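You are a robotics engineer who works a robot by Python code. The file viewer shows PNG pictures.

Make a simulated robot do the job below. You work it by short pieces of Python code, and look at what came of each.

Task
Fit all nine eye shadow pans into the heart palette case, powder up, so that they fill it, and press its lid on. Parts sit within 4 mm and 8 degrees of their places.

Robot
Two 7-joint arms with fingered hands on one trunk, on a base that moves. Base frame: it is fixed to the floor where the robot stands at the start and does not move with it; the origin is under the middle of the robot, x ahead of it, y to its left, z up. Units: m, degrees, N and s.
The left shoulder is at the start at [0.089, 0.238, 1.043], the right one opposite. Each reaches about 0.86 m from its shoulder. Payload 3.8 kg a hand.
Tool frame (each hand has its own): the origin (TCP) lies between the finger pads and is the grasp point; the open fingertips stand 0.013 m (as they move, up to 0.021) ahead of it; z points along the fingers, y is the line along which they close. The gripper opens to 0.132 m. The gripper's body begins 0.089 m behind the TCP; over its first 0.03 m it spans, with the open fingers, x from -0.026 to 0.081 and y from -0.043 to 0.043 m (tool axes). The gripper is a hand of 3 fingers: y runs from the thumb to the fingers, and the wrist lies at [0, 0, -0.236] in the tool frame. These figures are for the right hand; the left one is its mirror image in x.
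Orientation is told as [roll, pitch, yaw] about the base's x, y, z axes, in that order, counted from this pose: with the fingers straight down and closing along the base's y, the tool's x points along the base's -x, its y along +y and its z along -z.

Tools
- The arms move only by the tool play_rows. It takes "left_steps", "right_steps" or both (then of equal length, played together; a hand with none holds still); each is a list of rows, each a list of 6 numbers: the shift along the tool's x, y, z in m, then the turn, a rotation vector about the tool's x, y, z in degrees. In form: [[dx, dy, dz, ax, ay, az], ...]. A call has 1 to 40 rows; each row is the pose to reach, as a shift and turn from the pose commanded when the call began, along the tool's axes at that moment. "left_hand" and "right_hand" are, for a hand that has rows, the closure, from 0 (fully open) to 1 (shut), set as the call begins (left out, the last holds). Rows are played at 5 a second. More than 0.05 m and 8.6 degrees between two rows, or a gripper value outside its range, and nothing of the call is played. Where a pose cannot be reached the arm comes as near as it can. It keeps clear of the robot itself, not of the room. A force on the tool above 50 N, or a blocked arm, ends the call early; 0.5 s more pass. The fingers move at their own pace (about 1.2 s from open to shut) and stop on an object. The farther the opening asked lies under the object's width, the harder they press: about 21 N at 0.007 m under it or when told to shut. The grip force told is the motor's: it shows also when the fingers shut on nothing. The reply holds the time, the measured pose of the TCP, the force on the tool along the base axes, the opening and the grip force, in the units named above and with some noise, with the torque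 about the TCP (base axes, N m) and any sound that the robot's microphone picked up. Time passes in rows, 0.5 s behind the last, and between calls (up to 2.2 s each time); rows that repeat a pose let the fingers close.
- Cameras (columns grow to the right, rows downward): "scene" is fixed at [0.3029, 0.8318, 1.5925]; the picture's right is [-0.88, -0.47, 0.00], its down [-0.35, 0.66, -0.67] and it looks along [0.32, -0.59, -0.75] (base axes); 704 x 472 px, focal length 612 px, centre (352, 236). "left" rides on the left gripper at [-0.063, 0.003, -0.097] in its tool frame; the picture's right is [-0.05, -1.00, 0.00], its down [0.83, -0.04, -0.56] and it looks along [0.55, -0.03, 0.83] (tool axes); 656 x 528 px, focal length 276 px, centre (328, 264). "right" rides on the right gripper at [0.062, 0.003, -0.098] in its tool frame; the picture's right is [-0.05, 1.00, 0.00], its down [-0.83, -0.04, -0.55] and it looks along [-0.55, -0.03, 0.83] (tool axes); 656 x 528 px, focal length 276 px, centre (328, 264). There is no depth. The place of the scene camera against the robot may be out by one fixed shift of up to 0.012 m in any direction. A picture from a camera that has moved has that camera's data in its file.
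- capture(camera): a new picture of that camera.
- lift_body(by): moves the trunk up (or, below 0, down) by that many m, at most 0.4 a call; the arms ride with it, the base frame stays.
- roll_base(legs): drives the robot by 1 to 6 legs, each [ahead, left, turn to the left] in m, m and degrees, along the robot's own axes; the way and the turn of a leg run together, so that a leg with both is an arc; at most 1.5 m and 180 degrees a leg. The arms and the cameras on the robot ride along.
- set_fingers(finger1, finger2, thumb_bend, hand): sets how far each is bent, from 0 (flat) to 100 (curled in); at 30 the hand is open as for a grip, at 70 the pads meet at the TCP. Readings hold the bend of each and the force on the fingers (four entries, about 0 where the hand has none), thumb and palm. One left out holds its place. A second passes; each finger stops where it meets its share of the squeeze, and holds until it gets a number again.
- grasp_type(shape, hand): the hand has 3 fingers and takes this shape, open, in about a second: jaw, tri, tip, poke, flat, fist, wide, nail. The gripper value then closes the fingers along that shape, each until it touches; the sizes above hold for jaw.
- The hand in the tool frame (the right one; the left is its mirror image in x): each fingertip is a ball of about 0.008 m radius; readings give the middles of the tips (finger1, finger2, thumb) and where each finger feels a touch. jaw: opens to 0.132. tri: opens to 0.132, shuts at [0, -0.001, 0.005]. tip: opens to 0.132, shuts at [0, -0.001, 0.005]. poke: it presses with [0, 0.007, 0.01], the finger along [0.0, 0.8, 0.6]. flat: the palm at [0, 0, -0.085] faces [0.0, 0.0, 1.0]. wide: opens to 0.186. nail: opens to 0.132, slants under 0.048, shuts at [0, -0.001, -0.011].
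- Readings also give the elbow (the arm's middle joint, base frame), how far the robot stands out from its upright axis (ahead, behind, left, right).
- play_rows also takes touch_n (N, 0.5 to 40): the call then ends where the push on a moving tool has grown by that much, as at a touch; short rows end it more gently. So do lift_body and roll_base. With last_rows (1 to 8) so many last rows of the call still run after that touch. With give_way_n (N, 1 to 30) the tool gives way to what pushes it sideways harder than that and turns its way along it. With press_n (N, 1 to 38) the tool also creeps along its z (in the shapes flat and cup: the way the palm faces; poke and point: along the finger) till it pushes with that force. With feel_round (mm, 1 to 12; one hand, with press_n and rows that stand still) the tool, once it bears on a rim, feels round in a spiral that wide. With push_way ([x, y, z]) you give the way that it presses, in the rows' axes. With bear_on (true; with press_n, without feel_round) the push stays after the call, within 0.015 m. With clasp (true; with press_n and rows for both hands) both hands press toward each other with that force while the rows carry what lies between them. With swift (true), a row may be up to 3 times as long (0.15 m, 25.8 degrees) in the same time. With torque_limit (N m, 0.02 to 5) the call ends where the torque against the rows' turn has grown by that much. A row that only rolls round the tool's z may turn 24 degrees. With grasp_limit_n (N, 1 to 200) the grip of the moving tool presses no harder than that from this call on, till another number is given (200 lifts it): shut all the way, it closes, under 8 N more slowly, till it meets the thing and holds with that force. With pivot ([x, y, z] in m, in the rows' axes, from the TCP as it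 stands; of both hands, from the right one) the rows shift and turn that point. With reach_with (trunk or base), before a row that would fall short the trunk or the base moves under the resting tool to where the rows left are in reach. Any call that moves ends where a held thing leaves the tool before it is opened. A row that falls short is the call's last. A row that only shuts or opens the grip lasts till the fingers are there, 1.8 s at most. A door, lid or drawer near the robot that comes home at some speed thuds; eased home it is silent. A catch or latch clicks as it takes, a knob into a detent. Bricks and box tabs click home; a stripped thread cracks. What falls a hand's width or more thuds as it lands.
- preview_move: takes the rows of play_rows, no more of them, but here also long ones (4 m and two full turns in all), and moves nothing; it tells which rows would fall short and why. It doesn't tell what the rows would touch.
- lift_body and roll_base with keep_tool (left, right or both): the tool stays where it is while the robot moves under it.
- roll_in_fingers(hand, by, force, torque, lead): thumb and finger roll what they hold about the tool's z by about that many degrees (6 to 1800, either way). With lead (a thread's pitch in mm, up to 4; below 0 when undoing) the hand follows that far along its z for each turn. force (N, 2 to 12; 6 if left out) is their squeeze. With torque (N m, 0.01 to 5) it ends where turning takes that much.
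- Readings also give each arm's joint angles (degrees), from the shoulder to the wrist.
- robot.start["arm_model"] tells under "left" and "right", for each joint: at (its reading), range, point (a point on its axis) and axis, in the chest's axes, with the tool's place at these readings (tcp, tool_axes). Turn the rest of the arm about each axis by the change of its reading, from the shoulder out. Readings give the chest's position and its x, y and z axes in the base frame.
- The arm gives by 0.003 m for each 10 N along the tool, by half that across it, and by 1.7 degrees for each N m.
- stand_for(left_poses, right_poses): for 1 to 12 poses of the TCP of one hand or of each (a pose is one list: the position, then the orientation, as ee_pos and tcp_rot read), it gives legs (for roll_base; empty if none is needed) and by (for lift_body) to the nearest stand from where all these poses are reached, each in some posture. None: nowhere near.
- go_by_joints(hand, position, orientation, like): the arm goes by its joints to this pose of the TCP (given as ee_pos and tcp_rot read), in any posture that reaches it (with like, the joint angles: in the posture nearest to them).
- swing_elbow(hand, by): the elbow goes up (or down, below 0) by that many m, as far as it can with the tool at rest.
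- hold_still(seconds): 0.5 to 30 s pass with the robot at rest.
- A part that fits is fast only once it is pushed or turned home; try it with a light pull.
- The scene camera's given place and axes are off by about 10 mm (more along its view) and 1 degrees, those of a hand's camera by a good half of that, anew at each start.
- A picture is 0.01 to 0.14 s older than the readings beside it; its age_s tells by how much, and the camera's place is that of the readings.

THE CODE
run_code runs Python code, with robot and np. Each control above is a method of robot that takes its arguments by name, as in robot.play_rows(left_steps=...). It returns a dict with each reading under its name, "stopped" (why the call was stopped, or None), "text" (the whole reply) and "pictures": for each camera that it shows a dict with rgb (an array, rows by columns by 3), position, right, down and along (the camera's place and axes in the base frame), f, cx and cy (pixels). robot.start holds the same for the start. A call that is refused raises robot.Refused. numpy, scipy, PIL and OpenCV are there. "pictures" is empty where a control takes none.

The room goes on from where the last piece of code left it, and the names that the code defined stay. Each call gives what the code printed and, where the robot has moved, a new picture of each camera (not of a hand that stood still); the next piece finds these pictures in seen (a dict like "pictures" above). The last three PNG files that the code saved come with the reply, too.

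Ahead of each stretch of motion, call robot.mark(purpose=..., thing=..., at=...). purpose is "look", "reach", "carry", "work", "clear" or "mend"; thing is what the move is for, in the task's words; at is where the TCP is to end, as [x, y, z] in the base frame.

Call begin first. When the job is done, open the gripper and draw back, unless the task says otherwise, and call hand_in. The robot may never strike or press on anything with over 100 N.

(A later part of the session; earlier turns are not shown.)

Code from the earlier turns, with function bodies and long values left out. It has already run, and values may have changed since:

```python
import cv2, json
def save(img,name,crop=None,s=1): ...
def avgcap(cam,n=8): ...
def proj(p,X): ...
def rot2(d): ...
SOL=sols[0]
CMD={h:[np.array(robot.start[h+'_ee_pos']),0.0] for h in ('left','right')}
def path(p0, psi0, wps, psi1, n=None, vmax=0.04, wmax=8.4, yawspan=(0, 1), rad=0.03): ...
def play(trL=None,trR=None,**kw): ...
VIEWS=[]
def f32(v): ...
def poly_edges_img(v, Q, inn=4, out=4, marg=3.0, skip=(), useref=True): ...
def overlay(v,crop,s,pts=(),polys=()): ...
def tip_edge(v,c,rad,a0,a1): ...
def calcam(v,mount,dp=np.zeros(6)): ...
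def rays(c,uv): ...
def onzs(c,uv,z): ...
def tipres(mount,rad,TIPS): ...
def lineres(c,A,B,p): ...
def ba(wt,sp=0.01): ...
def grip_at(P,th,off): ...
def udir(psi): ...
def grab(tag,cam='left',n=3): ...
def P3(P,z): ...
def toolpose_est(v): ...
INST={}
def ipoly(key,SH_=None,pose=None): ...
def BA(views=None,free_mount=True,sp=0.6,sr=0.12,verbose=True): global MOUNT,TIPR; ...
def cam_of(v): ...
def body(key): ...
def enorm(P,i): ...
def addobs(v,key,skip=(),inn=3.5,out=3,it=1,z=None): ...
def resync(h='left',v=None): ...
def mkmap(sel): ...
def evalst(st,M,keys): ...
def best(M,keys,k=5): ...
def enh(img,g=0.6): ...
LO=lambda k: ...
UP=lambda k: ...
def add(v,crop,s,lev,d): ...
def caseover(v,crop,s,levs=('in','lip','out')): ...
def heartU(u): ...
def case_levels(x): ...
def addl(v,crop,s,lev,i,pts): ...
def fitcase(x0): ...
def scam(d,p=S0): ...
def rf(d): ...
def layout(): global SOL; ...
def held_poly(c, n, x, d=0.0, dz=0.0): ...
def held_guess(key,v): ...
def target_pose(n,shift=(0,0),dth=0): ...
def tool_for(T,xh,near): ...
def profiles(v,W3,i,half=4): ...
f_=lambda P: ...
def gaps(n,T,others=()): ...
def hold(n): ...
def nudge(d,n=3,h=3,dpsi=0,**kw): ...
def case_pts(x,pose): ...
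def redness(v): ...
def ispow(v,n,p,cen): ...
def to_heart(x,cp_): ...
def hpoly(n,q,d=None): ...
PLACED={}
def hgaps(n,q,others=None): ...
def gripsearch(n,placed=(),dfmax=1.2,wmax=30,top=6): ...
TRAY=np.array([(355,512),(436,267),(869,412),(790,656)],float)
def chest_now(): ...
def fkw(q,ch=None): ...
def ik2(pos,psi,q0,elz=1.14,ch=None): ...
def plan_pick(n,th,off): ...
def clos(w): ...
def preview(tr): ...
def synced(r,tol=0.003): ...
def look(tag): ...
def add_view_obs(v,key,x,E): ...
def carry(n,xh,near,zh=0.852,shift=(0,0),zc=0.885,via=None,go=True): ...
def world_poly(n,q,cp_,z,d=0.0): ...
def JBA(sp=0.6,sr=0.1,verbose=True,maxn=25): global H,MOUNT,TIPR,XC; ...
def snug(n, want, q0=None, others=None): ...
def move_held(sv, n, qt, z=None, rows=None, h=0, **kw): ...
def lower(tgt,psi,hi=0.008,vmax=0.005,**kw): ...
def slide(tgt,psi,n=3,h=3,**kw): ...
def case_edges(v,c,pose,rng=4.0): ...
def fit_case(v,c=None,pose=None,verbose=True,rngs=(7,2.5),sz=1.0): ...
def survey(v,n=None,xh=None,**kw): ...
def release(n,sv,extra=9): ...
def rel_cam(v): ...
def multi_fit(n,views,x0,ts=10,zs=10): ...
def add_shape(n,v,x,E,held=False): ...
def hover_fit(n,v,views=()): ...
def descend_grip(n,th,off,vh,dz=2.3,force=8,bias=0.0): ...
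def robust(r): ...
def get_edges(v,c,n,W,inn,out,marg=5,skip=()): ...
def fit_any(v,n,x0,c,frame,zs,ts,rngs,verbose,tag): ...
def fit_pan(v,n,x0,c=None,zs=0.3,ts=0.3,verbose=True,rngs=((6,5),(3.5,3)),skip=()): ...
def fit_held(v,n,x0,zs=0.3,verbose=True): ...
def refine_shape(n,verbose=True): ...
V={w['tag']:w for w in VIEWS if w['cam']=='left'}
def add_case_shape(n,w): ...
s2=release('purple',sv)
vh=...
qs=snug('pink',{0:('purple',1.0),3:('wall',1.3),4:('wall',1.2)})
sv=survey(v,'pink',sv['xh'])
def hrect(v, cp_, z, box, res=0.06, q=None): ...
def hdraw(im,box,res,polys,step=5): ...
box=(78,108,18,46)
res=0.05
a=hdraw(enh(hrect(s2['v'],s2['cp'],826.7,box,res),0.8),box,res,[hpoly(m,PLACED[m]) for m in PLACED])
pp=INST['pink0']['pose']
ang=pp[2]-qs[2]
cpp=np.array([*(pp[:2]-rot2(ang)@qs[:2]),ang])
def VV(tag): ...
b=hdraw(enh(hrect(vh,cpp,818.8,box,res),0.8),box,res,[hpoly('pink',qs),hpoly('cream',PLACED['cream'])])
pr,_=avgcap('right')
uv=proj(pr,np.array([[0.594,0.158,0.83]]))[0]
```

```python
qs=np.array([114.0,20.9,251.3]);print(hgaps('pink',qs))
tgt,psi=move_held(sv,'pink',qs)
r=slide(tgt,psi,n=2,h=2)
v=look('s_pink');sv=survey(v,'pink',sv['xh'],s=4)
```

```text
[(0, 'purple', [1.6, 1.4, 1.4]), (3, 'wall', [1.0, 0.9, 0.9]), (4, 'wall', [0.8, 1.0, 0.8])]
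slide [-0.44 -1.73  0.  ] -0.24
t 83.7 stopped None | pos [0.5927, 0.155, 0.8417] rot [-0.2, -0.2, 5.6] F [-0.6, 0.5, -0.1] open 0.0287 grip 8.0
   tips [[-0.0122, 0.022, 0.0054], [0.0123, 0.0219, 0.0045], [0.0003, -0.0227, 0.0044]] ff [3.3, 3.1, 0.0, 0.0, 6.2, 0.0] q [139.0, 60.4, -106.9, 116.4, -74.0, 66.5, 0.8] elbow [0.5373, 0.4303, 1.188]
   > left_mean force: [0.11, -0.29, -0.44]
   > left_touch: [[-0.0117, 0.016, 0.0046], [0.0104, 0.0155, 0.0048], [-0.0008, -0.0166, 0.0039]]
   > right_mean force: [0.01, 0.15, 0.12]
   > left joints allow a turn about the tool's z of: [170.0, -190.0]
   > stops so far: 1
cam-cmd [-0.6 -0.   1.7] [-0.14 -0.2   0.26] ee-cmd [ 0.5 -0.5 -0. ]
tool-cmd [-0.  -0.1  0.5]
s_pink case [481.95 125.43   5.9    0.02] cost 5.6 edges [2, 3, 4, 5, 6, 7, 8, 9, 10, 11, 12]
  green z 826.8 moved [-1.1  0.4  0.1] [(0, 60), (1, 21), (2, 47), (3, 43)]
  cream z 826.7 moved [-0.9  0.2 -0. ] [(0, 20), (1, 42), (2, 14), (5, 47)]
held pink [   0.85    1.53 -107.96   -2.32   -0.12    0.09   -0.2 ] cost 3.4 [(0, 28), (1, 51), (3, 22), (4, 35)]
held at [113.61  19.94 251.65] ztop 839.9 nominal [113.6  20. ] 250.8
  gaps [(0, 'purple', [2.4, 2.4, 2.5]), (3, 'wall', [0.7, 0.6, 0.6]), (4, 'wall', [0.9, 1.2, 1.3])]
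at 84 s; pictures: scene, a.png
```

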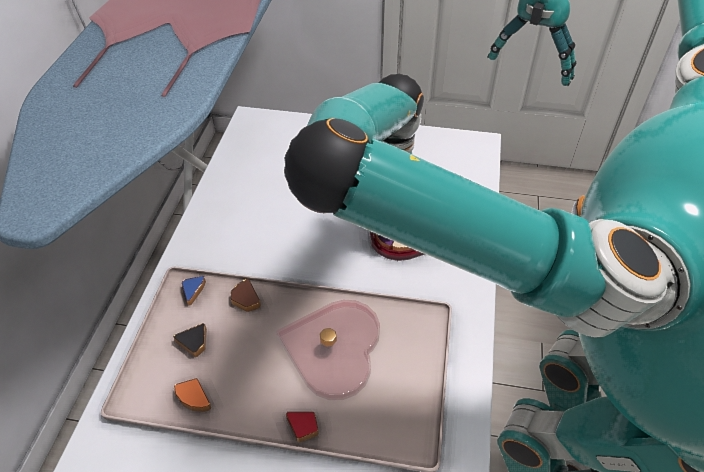

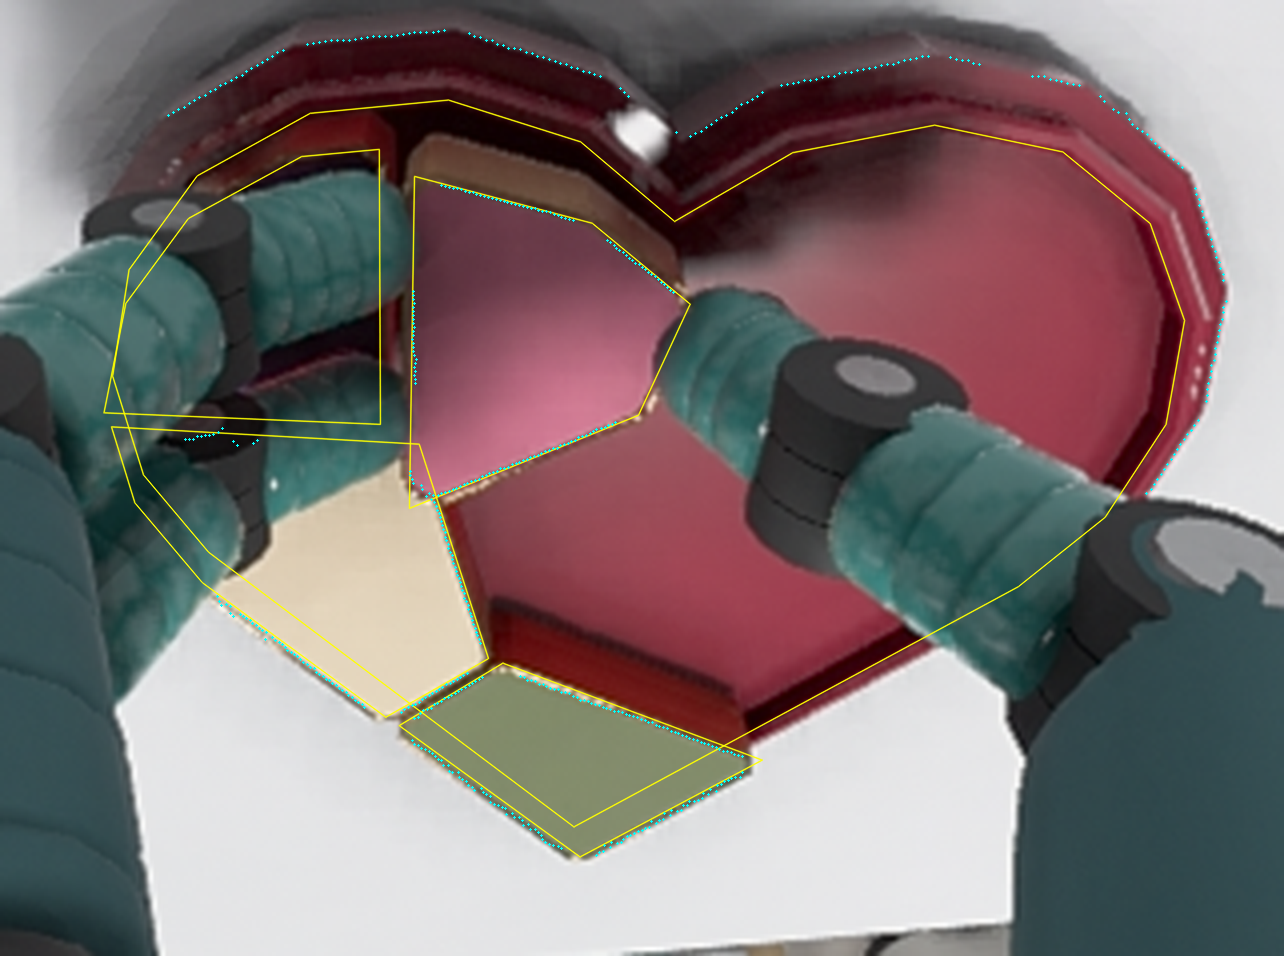

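```python
qs=np.array([113.6,20.7,251.4]);print(hgaps('pink',qs))
tgt,psi=move_held(sv,'pink',qs,z=0.8395)
r=slide(tgt,psi,n=3,h=2,touch_n=2)
if r['stopped'] is not None: resync()
v=look('s2_pink');sv=survey(v,'pink',sv['xh'],s=4)
```

```text
[(0, 'purple', [1.7, 1.6, 1.7]), (3, 'wall', [1.1, 1.1, 1.1]), (4, 'wall', [1.1, 1.4, 1.2])]
slide [-0.09  0.76 -2.76] -0.25
t 85.0 stopped stopped in row 4 (left hand): the force on the tool changed by as much as was asked; the commanded pose now lies on the row's line, as far along as the tool got | pos [0.5925, 0.1552, 0.8401] rot [-0.1, -0.2, 4.9] F [-0.2, -0.4, 2.1] open 0.0287 grip 8.0
   tips [[-0.0122, 0.022, 0.0054], [0.0124, 0.0207, 0.0053], [0.0003, -0.0227, 0.0044]] ff [3.4, 4.2, 0.0, 0.0, 6.5, 0.0] q [138.7, 60.3, -106.9, 116.5, -74.2, 66.4, 0.4] elbow [0.5424, 0.4277, 1.1882]
   > left_touch: [[-0.0117, 0.0154, 0.0048], [0.0118, 0.0169, 0.0072], [-0.0009, -0.0158, 0.0042]]
   > left joints allow a turn about the tool's z of: [170.0, -190.0]
   > stops so far: 1
   > stopped in row 4 (left hand): the force on the tool changed by as much as was asked; the commanded pose now lies on the row's line, as far along as the tool got
cam-cmd [-0.4 -0.3  0. ] [-0.12 -0.08  0.01] ee-cmd [0. 0. 0.]
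tool-cmd [-0.1 -0.1  0.6]
s2_pink case [482.31 125.17   5.82   0.02] cost 3.2 edges [2, 3, 4, 5, 6, 7, 8, 9, 10, 11, 12]
  green z 826.8 moved [-1.2  0.4  0.1] [(0, 61), (1, 21), (2, 47), (3, 43)]
  cream z 826.8 moved [-0.5  0.2 -0.8] [(0, 20), (1, 41), (2, 13), (5, 48)]
held pink [   0.85    1.52 -107.67   -2.31   -0.1     0.14   -0.14] cost 2.4 [(0, 23), (1, 52), (3, 22), (4, 36)]
held at [113.45  20.15 251.41] ztop 838.4 nominal [113.6  20. ] 250.8
  gaps [(0, 'purple', [2.3, 2.2, 2.3]), (3, 'wall', [0.9, 0.9, 0.9]), (4, 'wall', [1.1, 1.4, 1.4])]
at 85 s; pictures: scene, a.png
```

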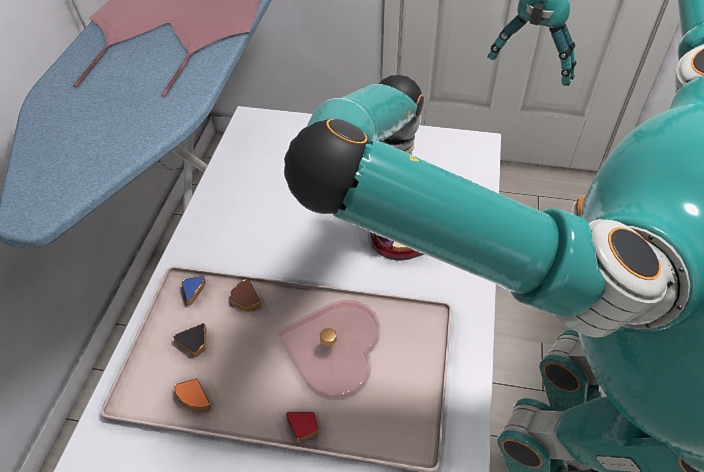

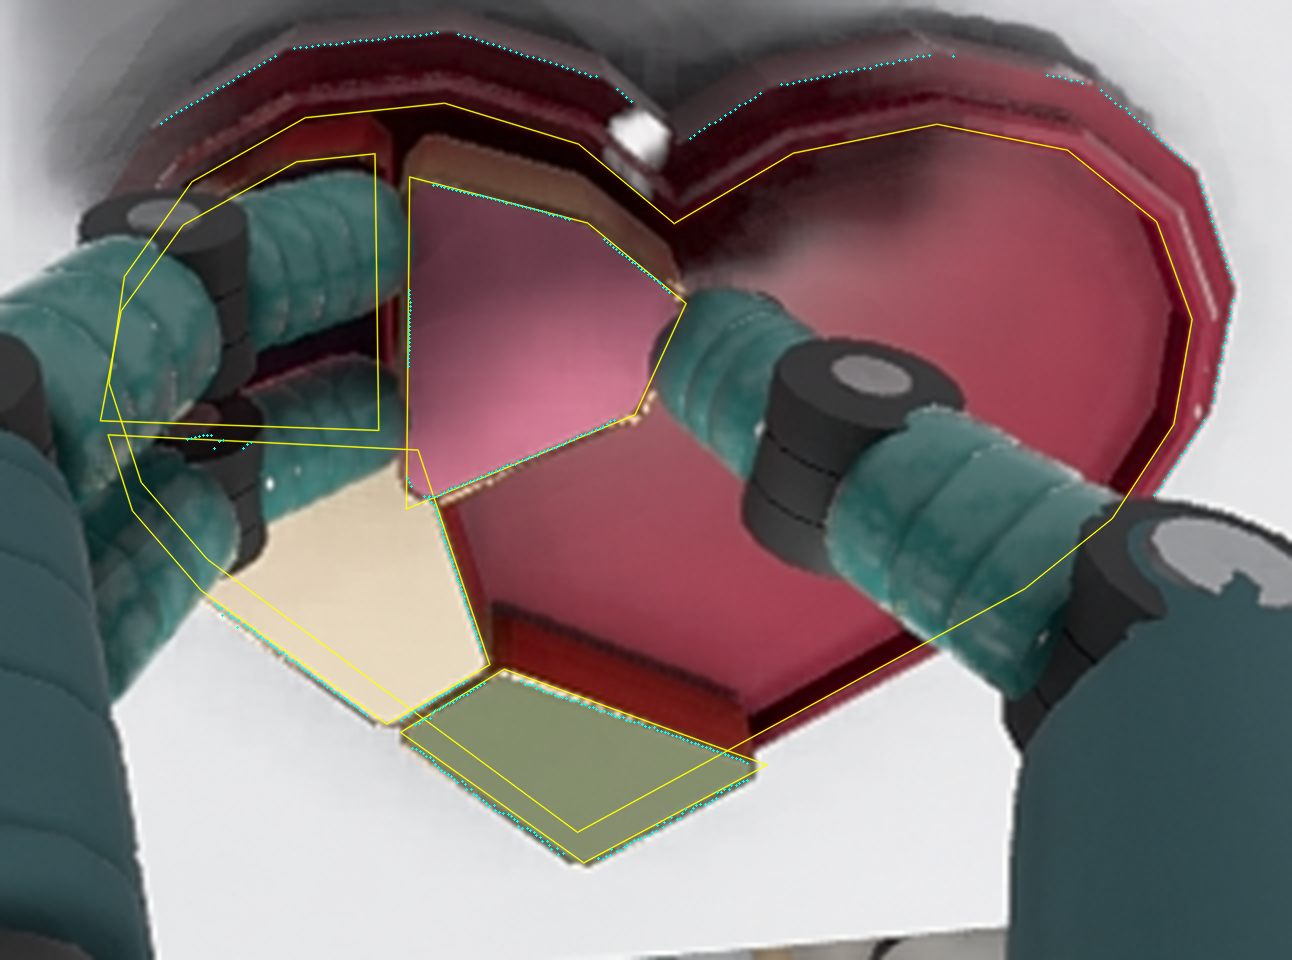

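```python
robot.mark(purpose='clear',thing='pink eye shadow pan',at=[*map(float,CMD['left'][0]+[0,0,0.045])])
r=nudge([0,0.3,0.6],1,1,left_hand=clos(28.7+9))
PLACED['pink']=sv['qh'].copy();v=look('r_pink');s2=survey(v,s=4,zs=1.0)
for m in s2['res']: print(m,s2['res'][m].round(2),hgaps(m,s2['res'][m]))
```

```text
t 86.2 stopped None | pos [0.5931, 0.1557, 0.8418] rot [-0.2, -0.2, 5.0] F [0.2, 0.2, -0.4] open 0.0361 grip 0.0
   tips [[-0.0116, 0.0267, 0.0044], [0.0116, 0.0262, 0.0048], [-0.0002, -0.0265, 0.0033]] ff [0.0, 0.0, 0.0, 0.0, 0.0, 0.0] q [138.8, 60.4, -106.8, 116.5, -74.2, 66.5, 0.4] elbow [0.5424, 0.4277, 1.1882]
   > left joints allow a turn about the tool's z of: [170.0, -190.0]
   > stops so far: 1
cam-cmd [-0.1  0.1  1. ] [-0.22 -0.17  0.04] ee-cmd [0.6 0.2 1.1]
tool-cmd [0.1 0.1 0.9]
r_pink case [482.55 125.6    5.85   0.02] cost 4.8 edges [2, 3, 4, 5, 6, 7, 8, 9, 10, 11, 12]
  green z 827.4 moved [-0.3  0.4  0. ] [(0, 61), (1, 21), (2, 47), (3, 43)]
  cream z 826.2 moved [-1.5 -0.5 -1.9] [(0, 19), (1, 45), (2, 21), (4, 4), (5, 45)]
  purple z 826.7 moved [ 0.1  0.8 -7. ] [(0, 18)]
  pink z 826.6 moved [-0.7  1.4 -1.7] [(0, 68), (1, 47), (2, 19), (3, 20), (4, 32)]
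green [ 27.78   4.11 195.65] [(1, 'cream', [0.0, 0.3, 0.5]), (2, 'wall', [-0.1, 0.1, 0.2]), (3, 'wall', [0.5, 0.6, 0.7])]
cream [68.04 45.11 66.97] [(0, 'green', [-0.4, -0.9, -1.4]), (2, 'purple', [3.4, 1.6, 0.7]), (3, 'wall', [1.2, 1.0, 0.9]), (4, 'wall', [0.5, 0.3, 0.1]), (5, 'wall', [-0.4, -0.9, -1.4])]
purple [109.88  52.66  54.66] [(0, 'pink', [4.6, 2.7, 0.8]), (1, 'wall', [3.2, 3.0, 2.9]), (2, 'wall', [2.1, 1.6, 1.1]), (3, 'wall', [0.2, -0.2, -0.7]), (4, 'wall', [-1.0, -1.9, -2.8]), (5, 'cream', [2.6, 1.0, -0.7])]
pink [112.78  21.52 249.75] [(0, 'purple', [1.4, 0.7, 1.3]), (3, 'wall', [2.5, 2.4, 2.2]), (4, 'wall', [2.1, 2.1, 1.7])]
at 86 s; pictures: scene, left, a.png
```

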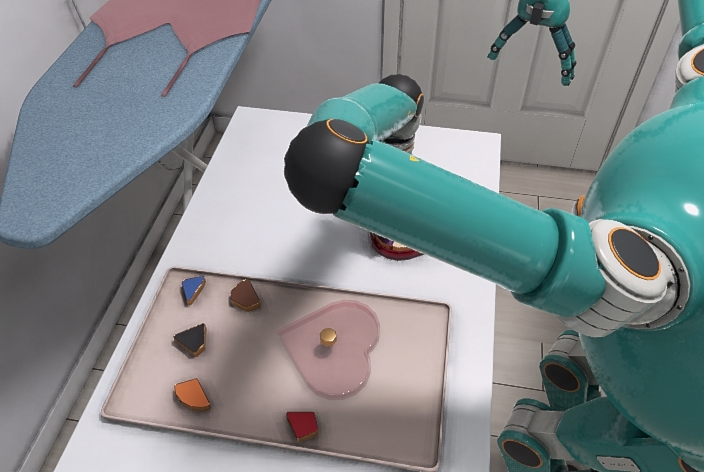

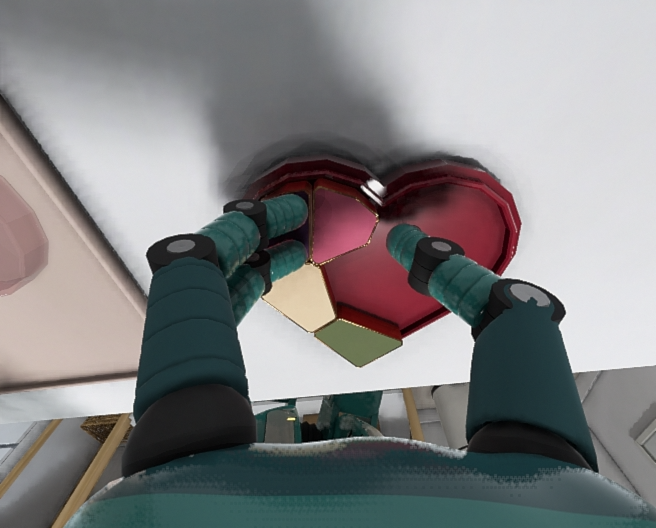

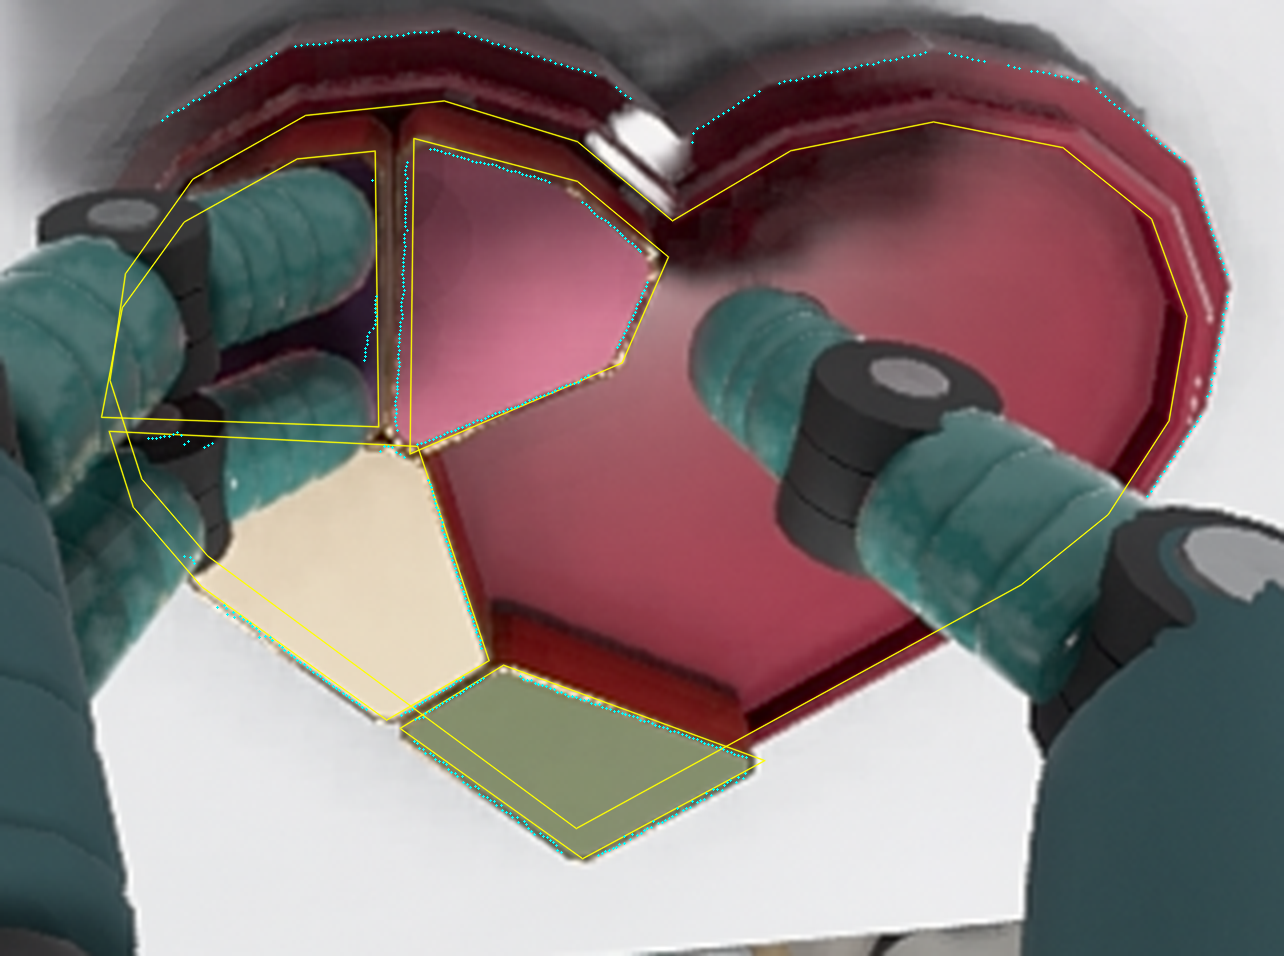

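```python
PLACED['pink']=s2['res']['pink'].copy()
gripsearch('blue',list(PLACED),top=10)
for th,off in [(226,-3),(226,-1),(226,0),(224,-3)]: plan_pick('blue',th,off)
for n in ['blue','orange','brown','red','black']: print(n,hpoly(n,np.array([*SOL[n][1],SOL[n][0]])).round(1).tolist())
print(TRAY.round(0).tolist(), body('blue0').round(1).tolist())
```

```text
blue 226 -3.0 worst 15 w 32.2 df 0.1 [  1. -12.   0.] {'orange': 3.8, 'black': -1.6, 'brown': -13.2} psi_place 142
   blue 87 0.0 worst 29 w 30.0 df 1.0 [ -2.  -2. -29.] {'red': 3.4, 'black': -15.2, 'brown': -3.7} psi_place 3
   blue 86 7.0 worst 28 w 33.5 df 0.7 [ 22.  -3. -28.] {'red': 3.9, 'orange': 1.3, 'black': -15.2, 'brown': -11.1} psi_place 2
blue psi 95.8 mid [818.2 425.2] w 32.2 df 0.1 [  1. -12.   0.] clear when open {'tray': 5.9}
blue psi 95.8 mid [817.8 427.2] w 32.1 df -0.3 [ 1. -6. 15.] clear when open {'tray': 5.7}
blue psi 95.8 mid [817.5 428.1] w 31.7 df -0.3 [ 1.  1. 23.] clear when open {'tray': 5.8}
blue psi 93.8 mid [818.2 425. ] w 32.2 df 0.8 [ -1. -14.  -5.] clear when open {'tray': 6.2}
blue [[33.8, -32.5], [64.2, -62.7], [77.1, -70.7], [80.3, -33.0]]
orange [[132.1, -36.8], [82.3, -39.2], [77.0, -71.5], [92.2, -74.8], [107.7, -71.4], [120.7, -62.1], [129.4, -50.3]]
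brown [[80.2, -39.1], [134.8, -35.6], [129.9, -16.1], [122.2, -1.5], [106.2, 4.0], [81.1, -14.0]]
red [[80.6, -14.4], [104.0, 3.9], [89.6, 28.9], [50.9, 17.2]]
black [[79.6, -32.0], [78.8, -12.5], [52.4, 13.5], [31.1, -31.8]]
[[355.0, 512.0], [436.0, 267.0], [869.0, 412.0], [790.0, 656.0]] [[799.0, 457.1], [802.8, 414.4], [807.4, 400.1], [834.2, 426.7]]
at 86 s; pictures: none, as the robot has not moved
```

```python
xy,psi,g=plan_pick('blue',226,-3)
p=CMD['left'][0]
tr=path(*CMD['left'],[[p[0],p[1],0.885],[*xy,0.885],[*xy,0.846]],psi,yawspan=(0.15,0.9),vmax=0.04)
print(len(tr))
if preview(tr):
    robot.mark(purpose='reach',thing='blue eye shadow pan',at=[*map(float,xy),0.821])
    r=play(tr+[tr[-1]],left_hand=clos(g['w']+11));synced(r)
    vh=look('v_blue');hover_fit('blue',vh);print(INST['blue0']['pose'])
```

```text
blue psi 95.8 mid [818.2 425.2] w 32.2 df 0.1 [  1. -12.   0.] clear when open {'tray': 5.9}
17
17 rows: every row is in reach
t 89.9 stopped None | pos [0.817, 0.4249, 0.8475] rot [-0.1, -0.1, 95.8] F [-0.1, -0.1, -0.1] open 0.042 grip 0.0
   tips [[-0.0118, 0.0295, 0.0054], [0.0117, 0.0294, 0.0052], [0.0002, -0.0309, 0.0038]] ff [0.0, 0.0, 0.1, 0.1, 0.0, 0.0] q [129.0, 69.8, -116.1, 60.3, -60.3, 75.5, 23.2] elbow [0.532, 0.4879, 1.1407]
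   > left joints allow a turn about the tool's z of: [200.0, -150.0]
   > stops so far: 1
cam-cmd [ 0.9 -0.3  2.3] [-0.23 -0.1  -0.15] ee-cmd [-0.5 -0.2  1.5]
blue shape moved [1.1 1.  0.5 1.5] cost 5.6 <44> 41.6 <162> 12.2 <70> 35.3 <82> 45.1 bias [0.03]
pan blue [813.46 429.09   0.83 818.84   0.    -0.     0.04] cost 4.0 [(0, 69), (1, 10), (2, 52), (3, 77)]
blue shape moved [0.  0.2 0.1 0.1] cost 3.8 <45> 41.5 <161> 12.3 <71> 35.2 <82> 45.1 bias [0.]
pan blue [813.46 429.12   0.79 818.84   0.    -0.     0.01] cost 3.1 [(0, 68), (1, 10), (2, 51), (3, 77)]
[813.46035484 429.11811226   0.7939604 ]
at 90 s; pictures: scene, left, b.png
```

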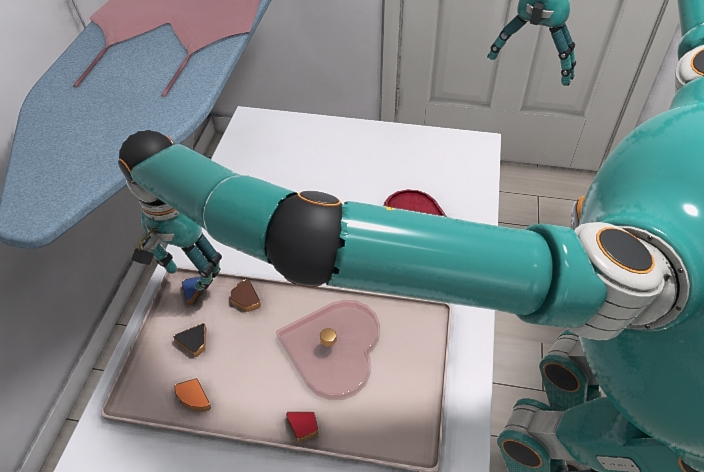

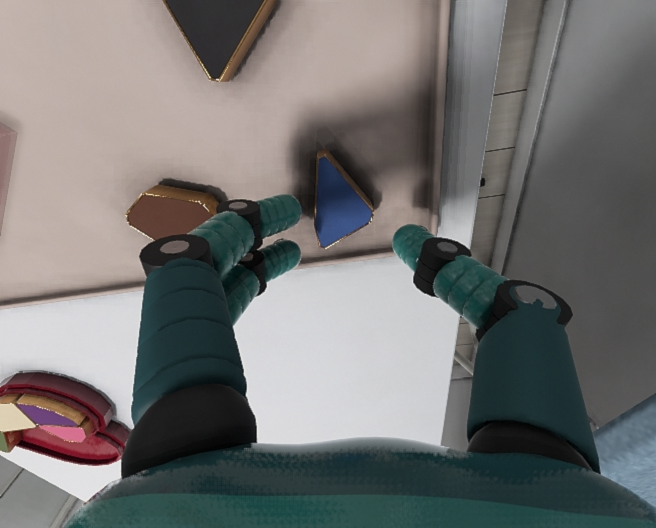

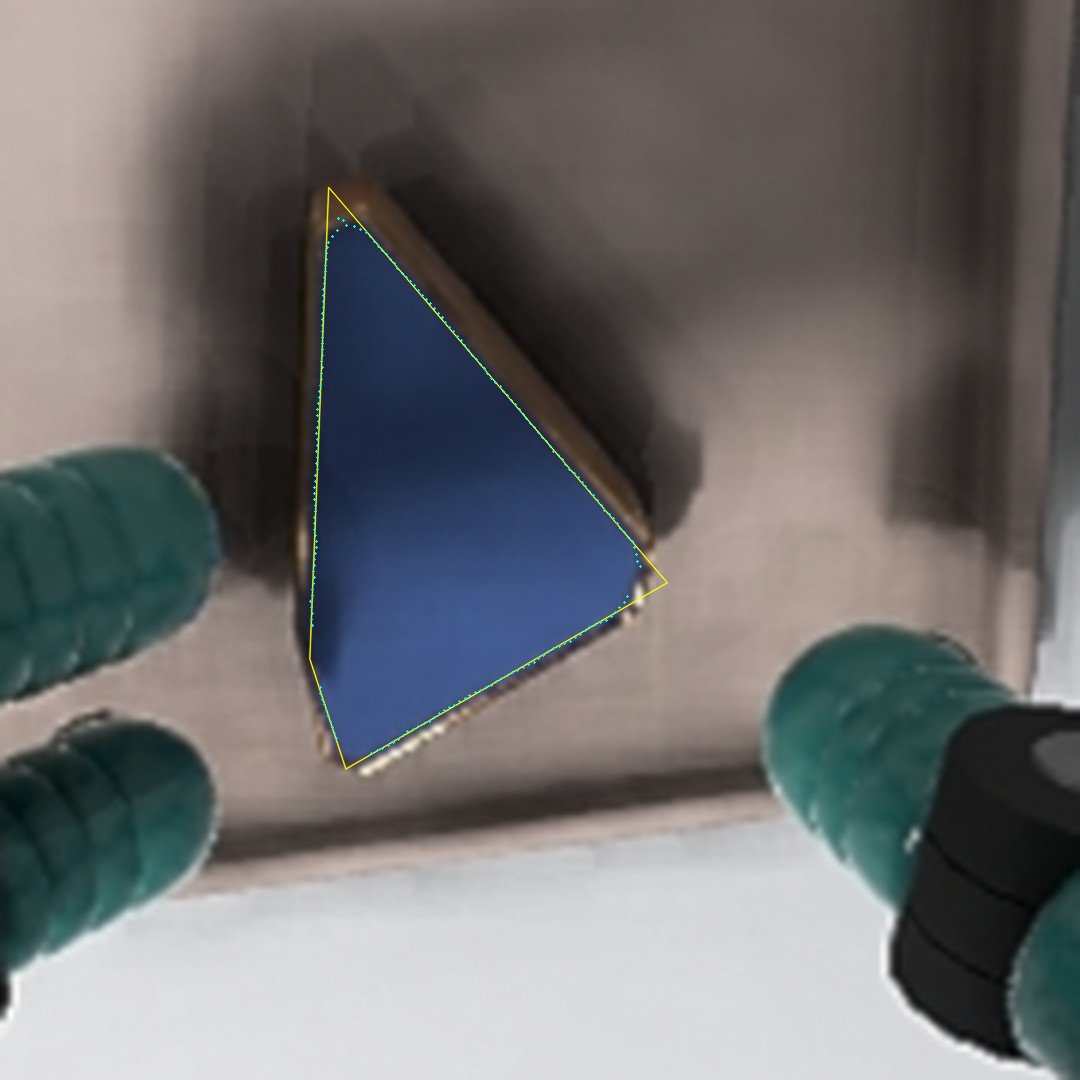

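```python
PB=layout()
def show_grip(n,v,th,off,name='a.png',R=42,res=0.1):
    xy,psi,g=plan_pick(n,th,off);c=INST[n+'0']['pose'][:2];box=(c[0]-R,c[0]+R,c[1]-R,c[1]+R)
    im=enh(hrect(v,np.array([0,0,0.]),818.8,box,res),0.8)
    t=np.linspace(0,6.28,30);circ=[b+8*np.stack([np.cos(t),np.sin(t)],1) for b in g['balls']]
    ln=np.array([g['mid']-30*udir(psi),g['mid']+30*udir(psi)])
    save(hdraw(im,box,res,[body(n+'0'),ln,TRAY]+circ,10),name)
gripsearch('blue',list(PLACED),top=3)
show_grip('blue',vh,226,-3)
```

```text
gap [0.76 0.95] rms 0.49 cost 31.0
   blue 226 -4.0 worst 15 w 34.4 df 0.2 [  1. -18.  -0.] {'black': 0.2, 'brown': -14.6} psi_place 142
   blue 233 -7.0 worst 17 w 34.0 df -1.0 [  8. -11.  -2.] {'orange': 3.2, 'black': -0.3, 'brown': -14.1} psi_place 149
   blue 89 0.0 worst 25 w 31.6 df 0.5 [ -1.  -1. -25.] {'red': 3.2, 'black': -15.2, 'brown': -2.7} psi_place 5
blue psi 96.5 mid [819.  427.1] w 34.5 df -0.1 [  1. -14.   7.] clear when open {'tray': 3.3}
at 90 s; pictures: a.png
```

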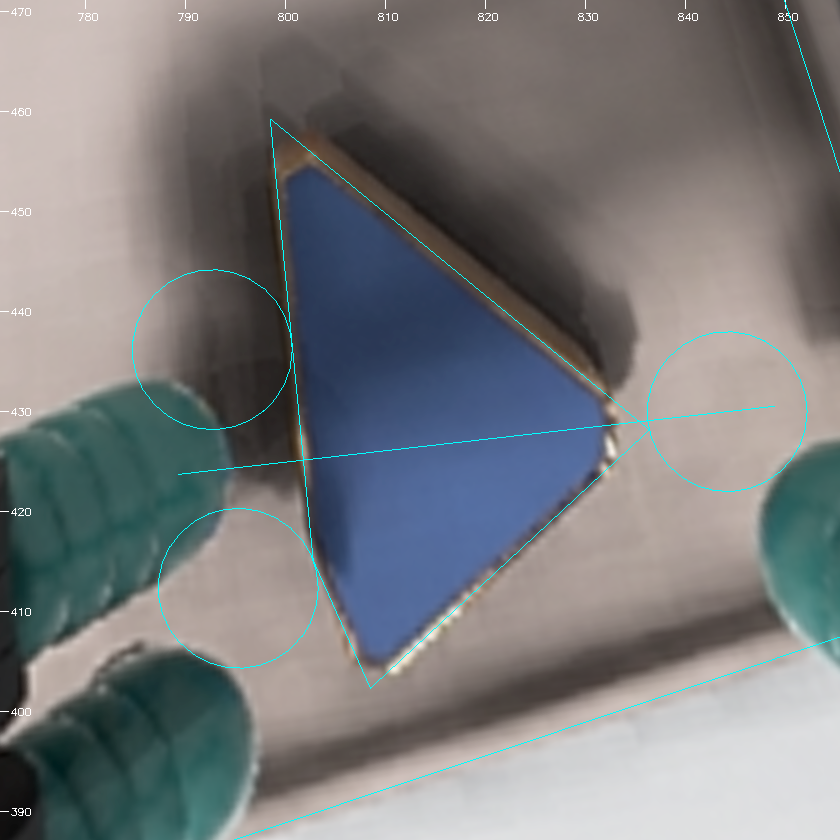

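```python
xh=descend_grip('blue',226,-3.6,vh,bias=1.4)
```

```text
blue psi 96.5 mid [819.2 426.5] w 34.5 df 0.0 [  1. -18.   2.] clear when open {'tray': 3.3}
t 91.5 stopped None | pos [0.817, 0.4257, 0.8204] rot [-0.3, 0.1, 96.5] F [-0.6, -0.1, 0.7] open 0.042 grip 0.1
   tips [[-0.0118, 0.0295, 0.0054], [0.0117, 0.0294, 0.0052], [0.0002, -0.0309, 0.0038]] ff [0.0, 0.0, 0.0, 0.1, 0.0, 0.1] q [126.1, 69.5, -115.8, 60.9, -60.4, 72.4, 24.1] elbow [0.5312, 0.4883, 1.1301]
   > left joints allow a turn about the tool's z of: [200.0, -150.0]
   > stops so far: 1
t 92.6 stopped None | pos [0.8171, 0.426, 0.8204] rot [-0.3, 0.1, 96.5] F [-0.2, 0.3, -0.5] open 0.0254 grip 8.3
   tips [[-0.0125, 0.0233, 0.0052], [0.012, 0.0234, 0.0057], [0.0003, -0.0205, 0.0057]] ff [3.3, 2.7, 0.0, 0.0, 5.8, 0.1] q [126.2, 69.5, -115.9, 60.9, -60.4, 72.4, 24.1] elbow [0.5312, 0.4883, 1.1301]
   > left_mean force: [-0.07, 0.06, 0.22]
   > left_touch: [[-0.0108, 0.0172, 0.0049], [0.01, 0.0164, 0.0064], [-0.0019, -0.0149, 0.0044]]
   > right_mean force: [-0.09, -0.15, -0.04]
   > left joints allow a turn about the tool's z of: [200.0, -150.0]
   > stops so far: 1
cam-cmd [-0.5 -1.5  1.7] [-0.28  0.23  0.16] ee-cmd [ 0.1 -0.4  0.2]
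held blue [  4.3    4.35 -96.18  -2.3   -0.05  -0.05   0.07] cost 2.9 [(0, 51), (1, 8), (2, 53), (3, 77)]
expected [  3.2    3.28 -95.72  -2.3    0.     0.  ]
at 93 s; pictures: scene, left, a.png
```

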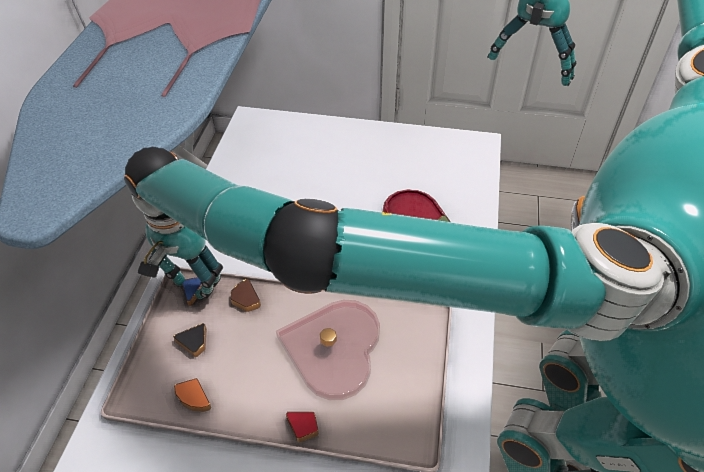

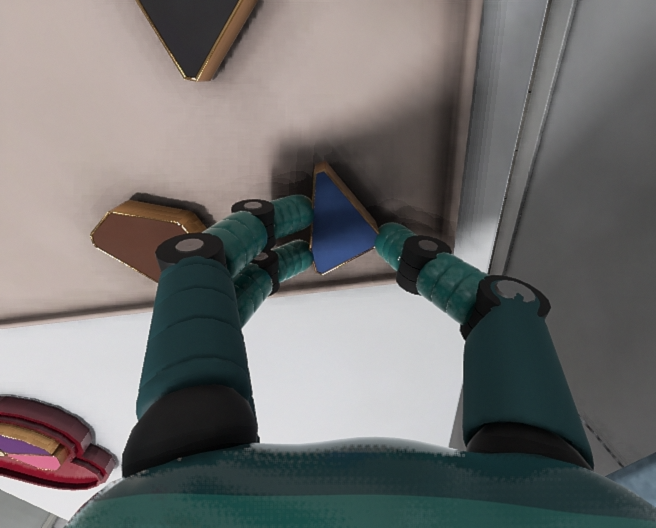

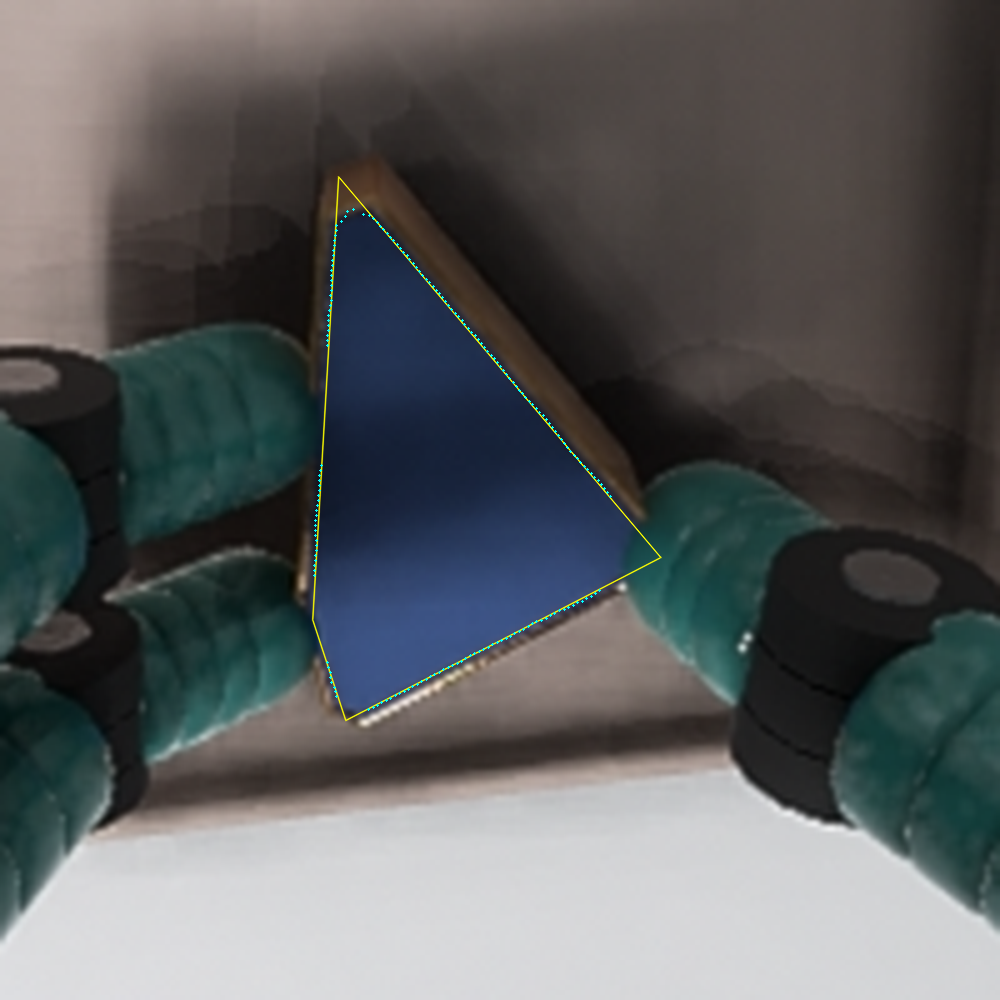

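```python
v=carry('blue',xh,142,zh=0.846,shift=(1.5,2))
sv=survey(v,'blue',xh)
```

```text
to [0.55619174 0.0888195 ] 142.29258200900006
21 rows: every row is in reach
t 97.2 stopped None | pos [0.5549, 0.0908, 0.8452] rot [-0.1, 0.1, 142.3] F [-0.5, -0.6, -0.3] open 0.025 grip 7.8
   tips [[-0.0125, 0.0233, 0.0052], [0.0128, 0.0215, 0.0045], [0.0003, -0.0205, 0.0057]] ff [4.0, 3.9, 0.0, 0.1, 7.7, 0.0] q [149.9, 46.3, -115.0, 114.9, -65.7, 56.9, 143.8] elbow [0.535, 0.3467, 1.2308]
   > left_touch: [[-0.0106, 0.017, 0.0053], [0.0098, 0.0165, 0.005], [-0.0011, -0.0144, 0.005]]
   > left joints allow a turn about the tool's z of: [320.0, -50.0]
   > stops so far: 1
cam-cmd [-0.1 -0.6  0.1] [ 0.02  0.24 -0.  ] ee-cmd [-1.3  2.  -0.8]
tool-cmd [-0.4  0.3  0.2]
h_blue case [481.49 126.17   5.69  -0.  ] cost 25.8 edges [0, 1, 3, 4, 5, 8, 9, 10, 14, 15, 16, 17]
  green z 826.6 moved [0.2 0.3 0.2] [(0, 113), (1, 64), (2, 121), (3, 110)]
  cream z 826.6 moved [-0.1  0.2 -0. ] [(0, 62), (1, 79), (2, 118), (3, 20), (4, 30), (5, 95)]
  purple z 826.7 moved [-0.2  0.3 -0. ] [(0, 57), (1, 14), (2, 33), (3, 30), (4, 35), (5, 105)]
  pink z 826.7 moved [ 0.9  0.3 -0.2] [(0, 67), (1, 66), (2, 16), (3, 19), (4, 34)]
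held blue [  4.23   4.32 -95.94  -2.28   0.04   0.04   0.2 ] cost 2.7 [(0, 48), (2, 53), (3, 77)]
held at [ 64.28 -44.44  40.67] ztop 843.9 nominal [ 63.8 -46. ] 40.3
  gaps [(0, 'wall', [2.1, 2.3, 2.6]), (1, 'wall', [3.0, 3.2, 3.5])]
at 97 s; pictures: scene, left, a.png
```

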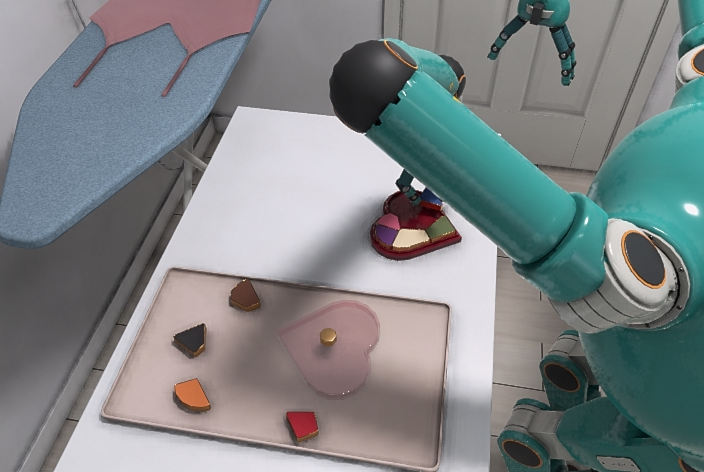

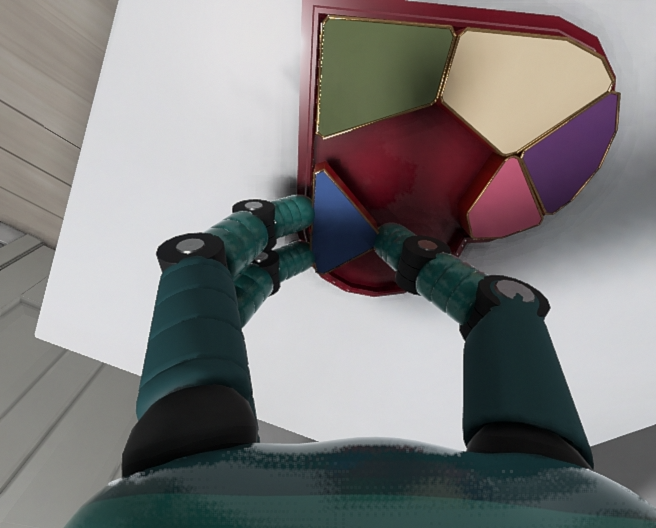

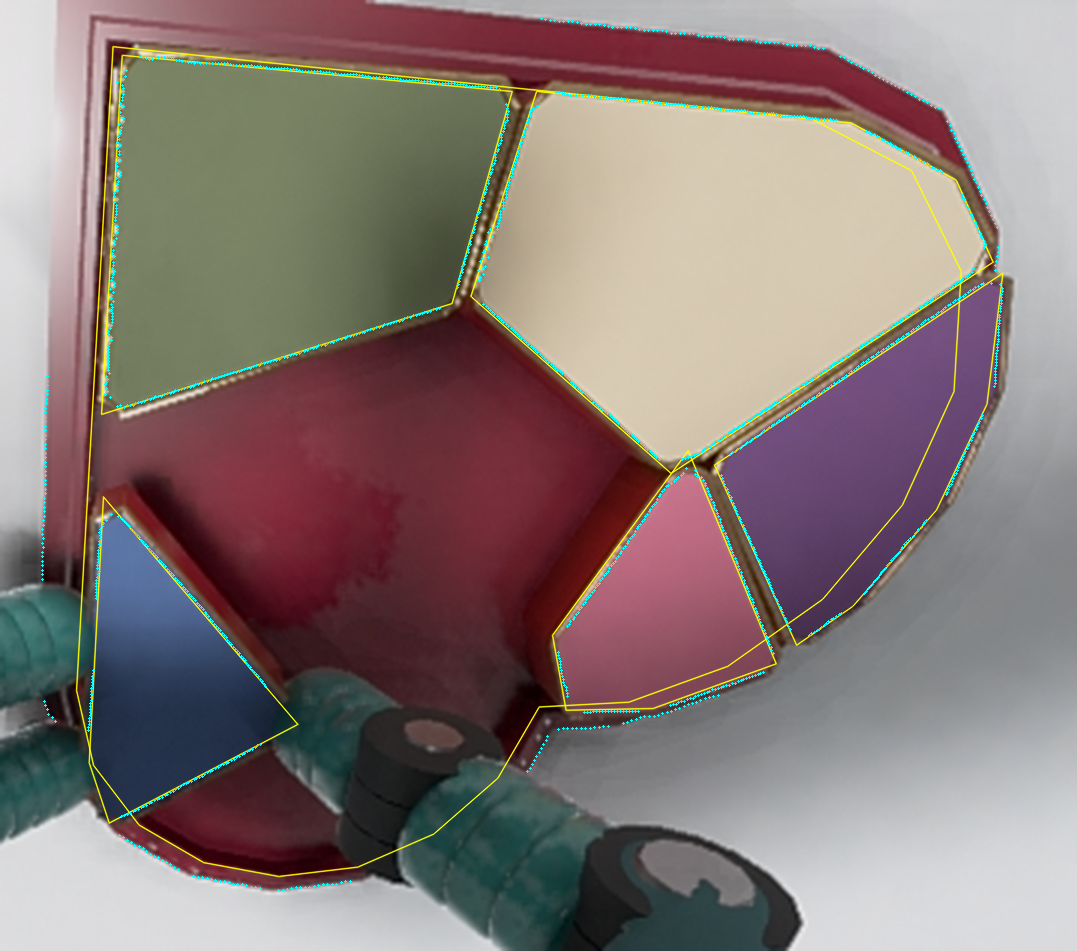

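```python
for m in sv['res']: PLACED[m]=sv['res'][m].copy()
qs=snug('blue',{0:('wall',0.2),1:('wall',0.3)});print(qs,hgaps('blue',qs))
q1=qs+[0.9,1.0,0]
tgt,psi=move_held(sv,'blue',q1,z=0.8325)
r=lower(tgt,psi,hi=0.005,touch_n=2.5)
if r['stopped'] is None: pass
v=look('l_blue');sv=survey(v,'blue',sv['xh'])
```

```text
[ 63.65613478 -47.01201746  39.78092156] [(0, 'wall', [0.3, 0.2, 0.2]), (1, 'wall', [0.2, 0.4, 0.6])]
t 98.3 stopped None | pos [0.5589, 0.087, 0.8334] rot [-0.1, 0.2, 141.5] F [-0.1, 0.4, -0.4] open 0.025 grip 7.9
   tips [[-0.0125, 0.0233, 0.0052], [0.0128, 0.0215, 0.0045], [0.0003, -0.0205, 0.0057]] ff [3.9, 3.9, 0.0, 0.1, 7.8, 0.0] q [148.4, 45.3, -115.5, 114.3, -67.1, 55.8, 143.6] elbow [0.5339, 0.3394, 1.227]
   > left_touch: [[-0.0114, 0.0172, 0.0053], [0.0106, 0.0165, 0.0051], [-0.001, -0.0149, 0.0051]]
   > left joints allow a turn about the tool's z of: [320.0, -50.0]
   > stops so far: 1
cam-cmd [ 1.  -0.4  1.2] [0.04 0.22 0.08] ee-cmd [ 2.3 -0.2  1.1]
tool-cmd [ 0.8 -0.1  0.8]
l_blue case [481.18 125.88   5.79  -0.  ] cost 12.4 edges [0, 2, 3, 4, 8, 9, 10, 15, 16]
  green z 826.6 moved [-0.1  0.1 -0.1] [(0, 129), (1, 75), (2, 125), (3, 127)]
  cream z 826.6 moved [-0.   0.1 -0. ] [(0, 74), (1, 89), (2, 136), (3, 24), (4, 36), (5, 111)]
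  purple z 826.7 moved [ 0.   0.1 -0.1] [(0, 63), (1, 17), (2, 39), (3, 36), (4, 31), (5, 124)]
  pink z 826.7 moved [ 0. -0. -0.] [(0, 74), (1, 76), (2, 18), (3, 22), (4, 39)]
held blue [  4.22   4.3  -95.89  -2.28   0.06   0.06   0.2 ] cost 2.6 [(0, 47), (2, 53), (3, 77)]
held at [ 65.95 -46.46  39.81] ztop 830.8 nominal [ 63.8 -46. ] 40.3
  gaps [(0, 'wall', [2.3, 2.2, 2.2]), (1, 'wall', [1.9, 2.1, 2.3])]
at 98 s; pictures: scene, left, a.png
```

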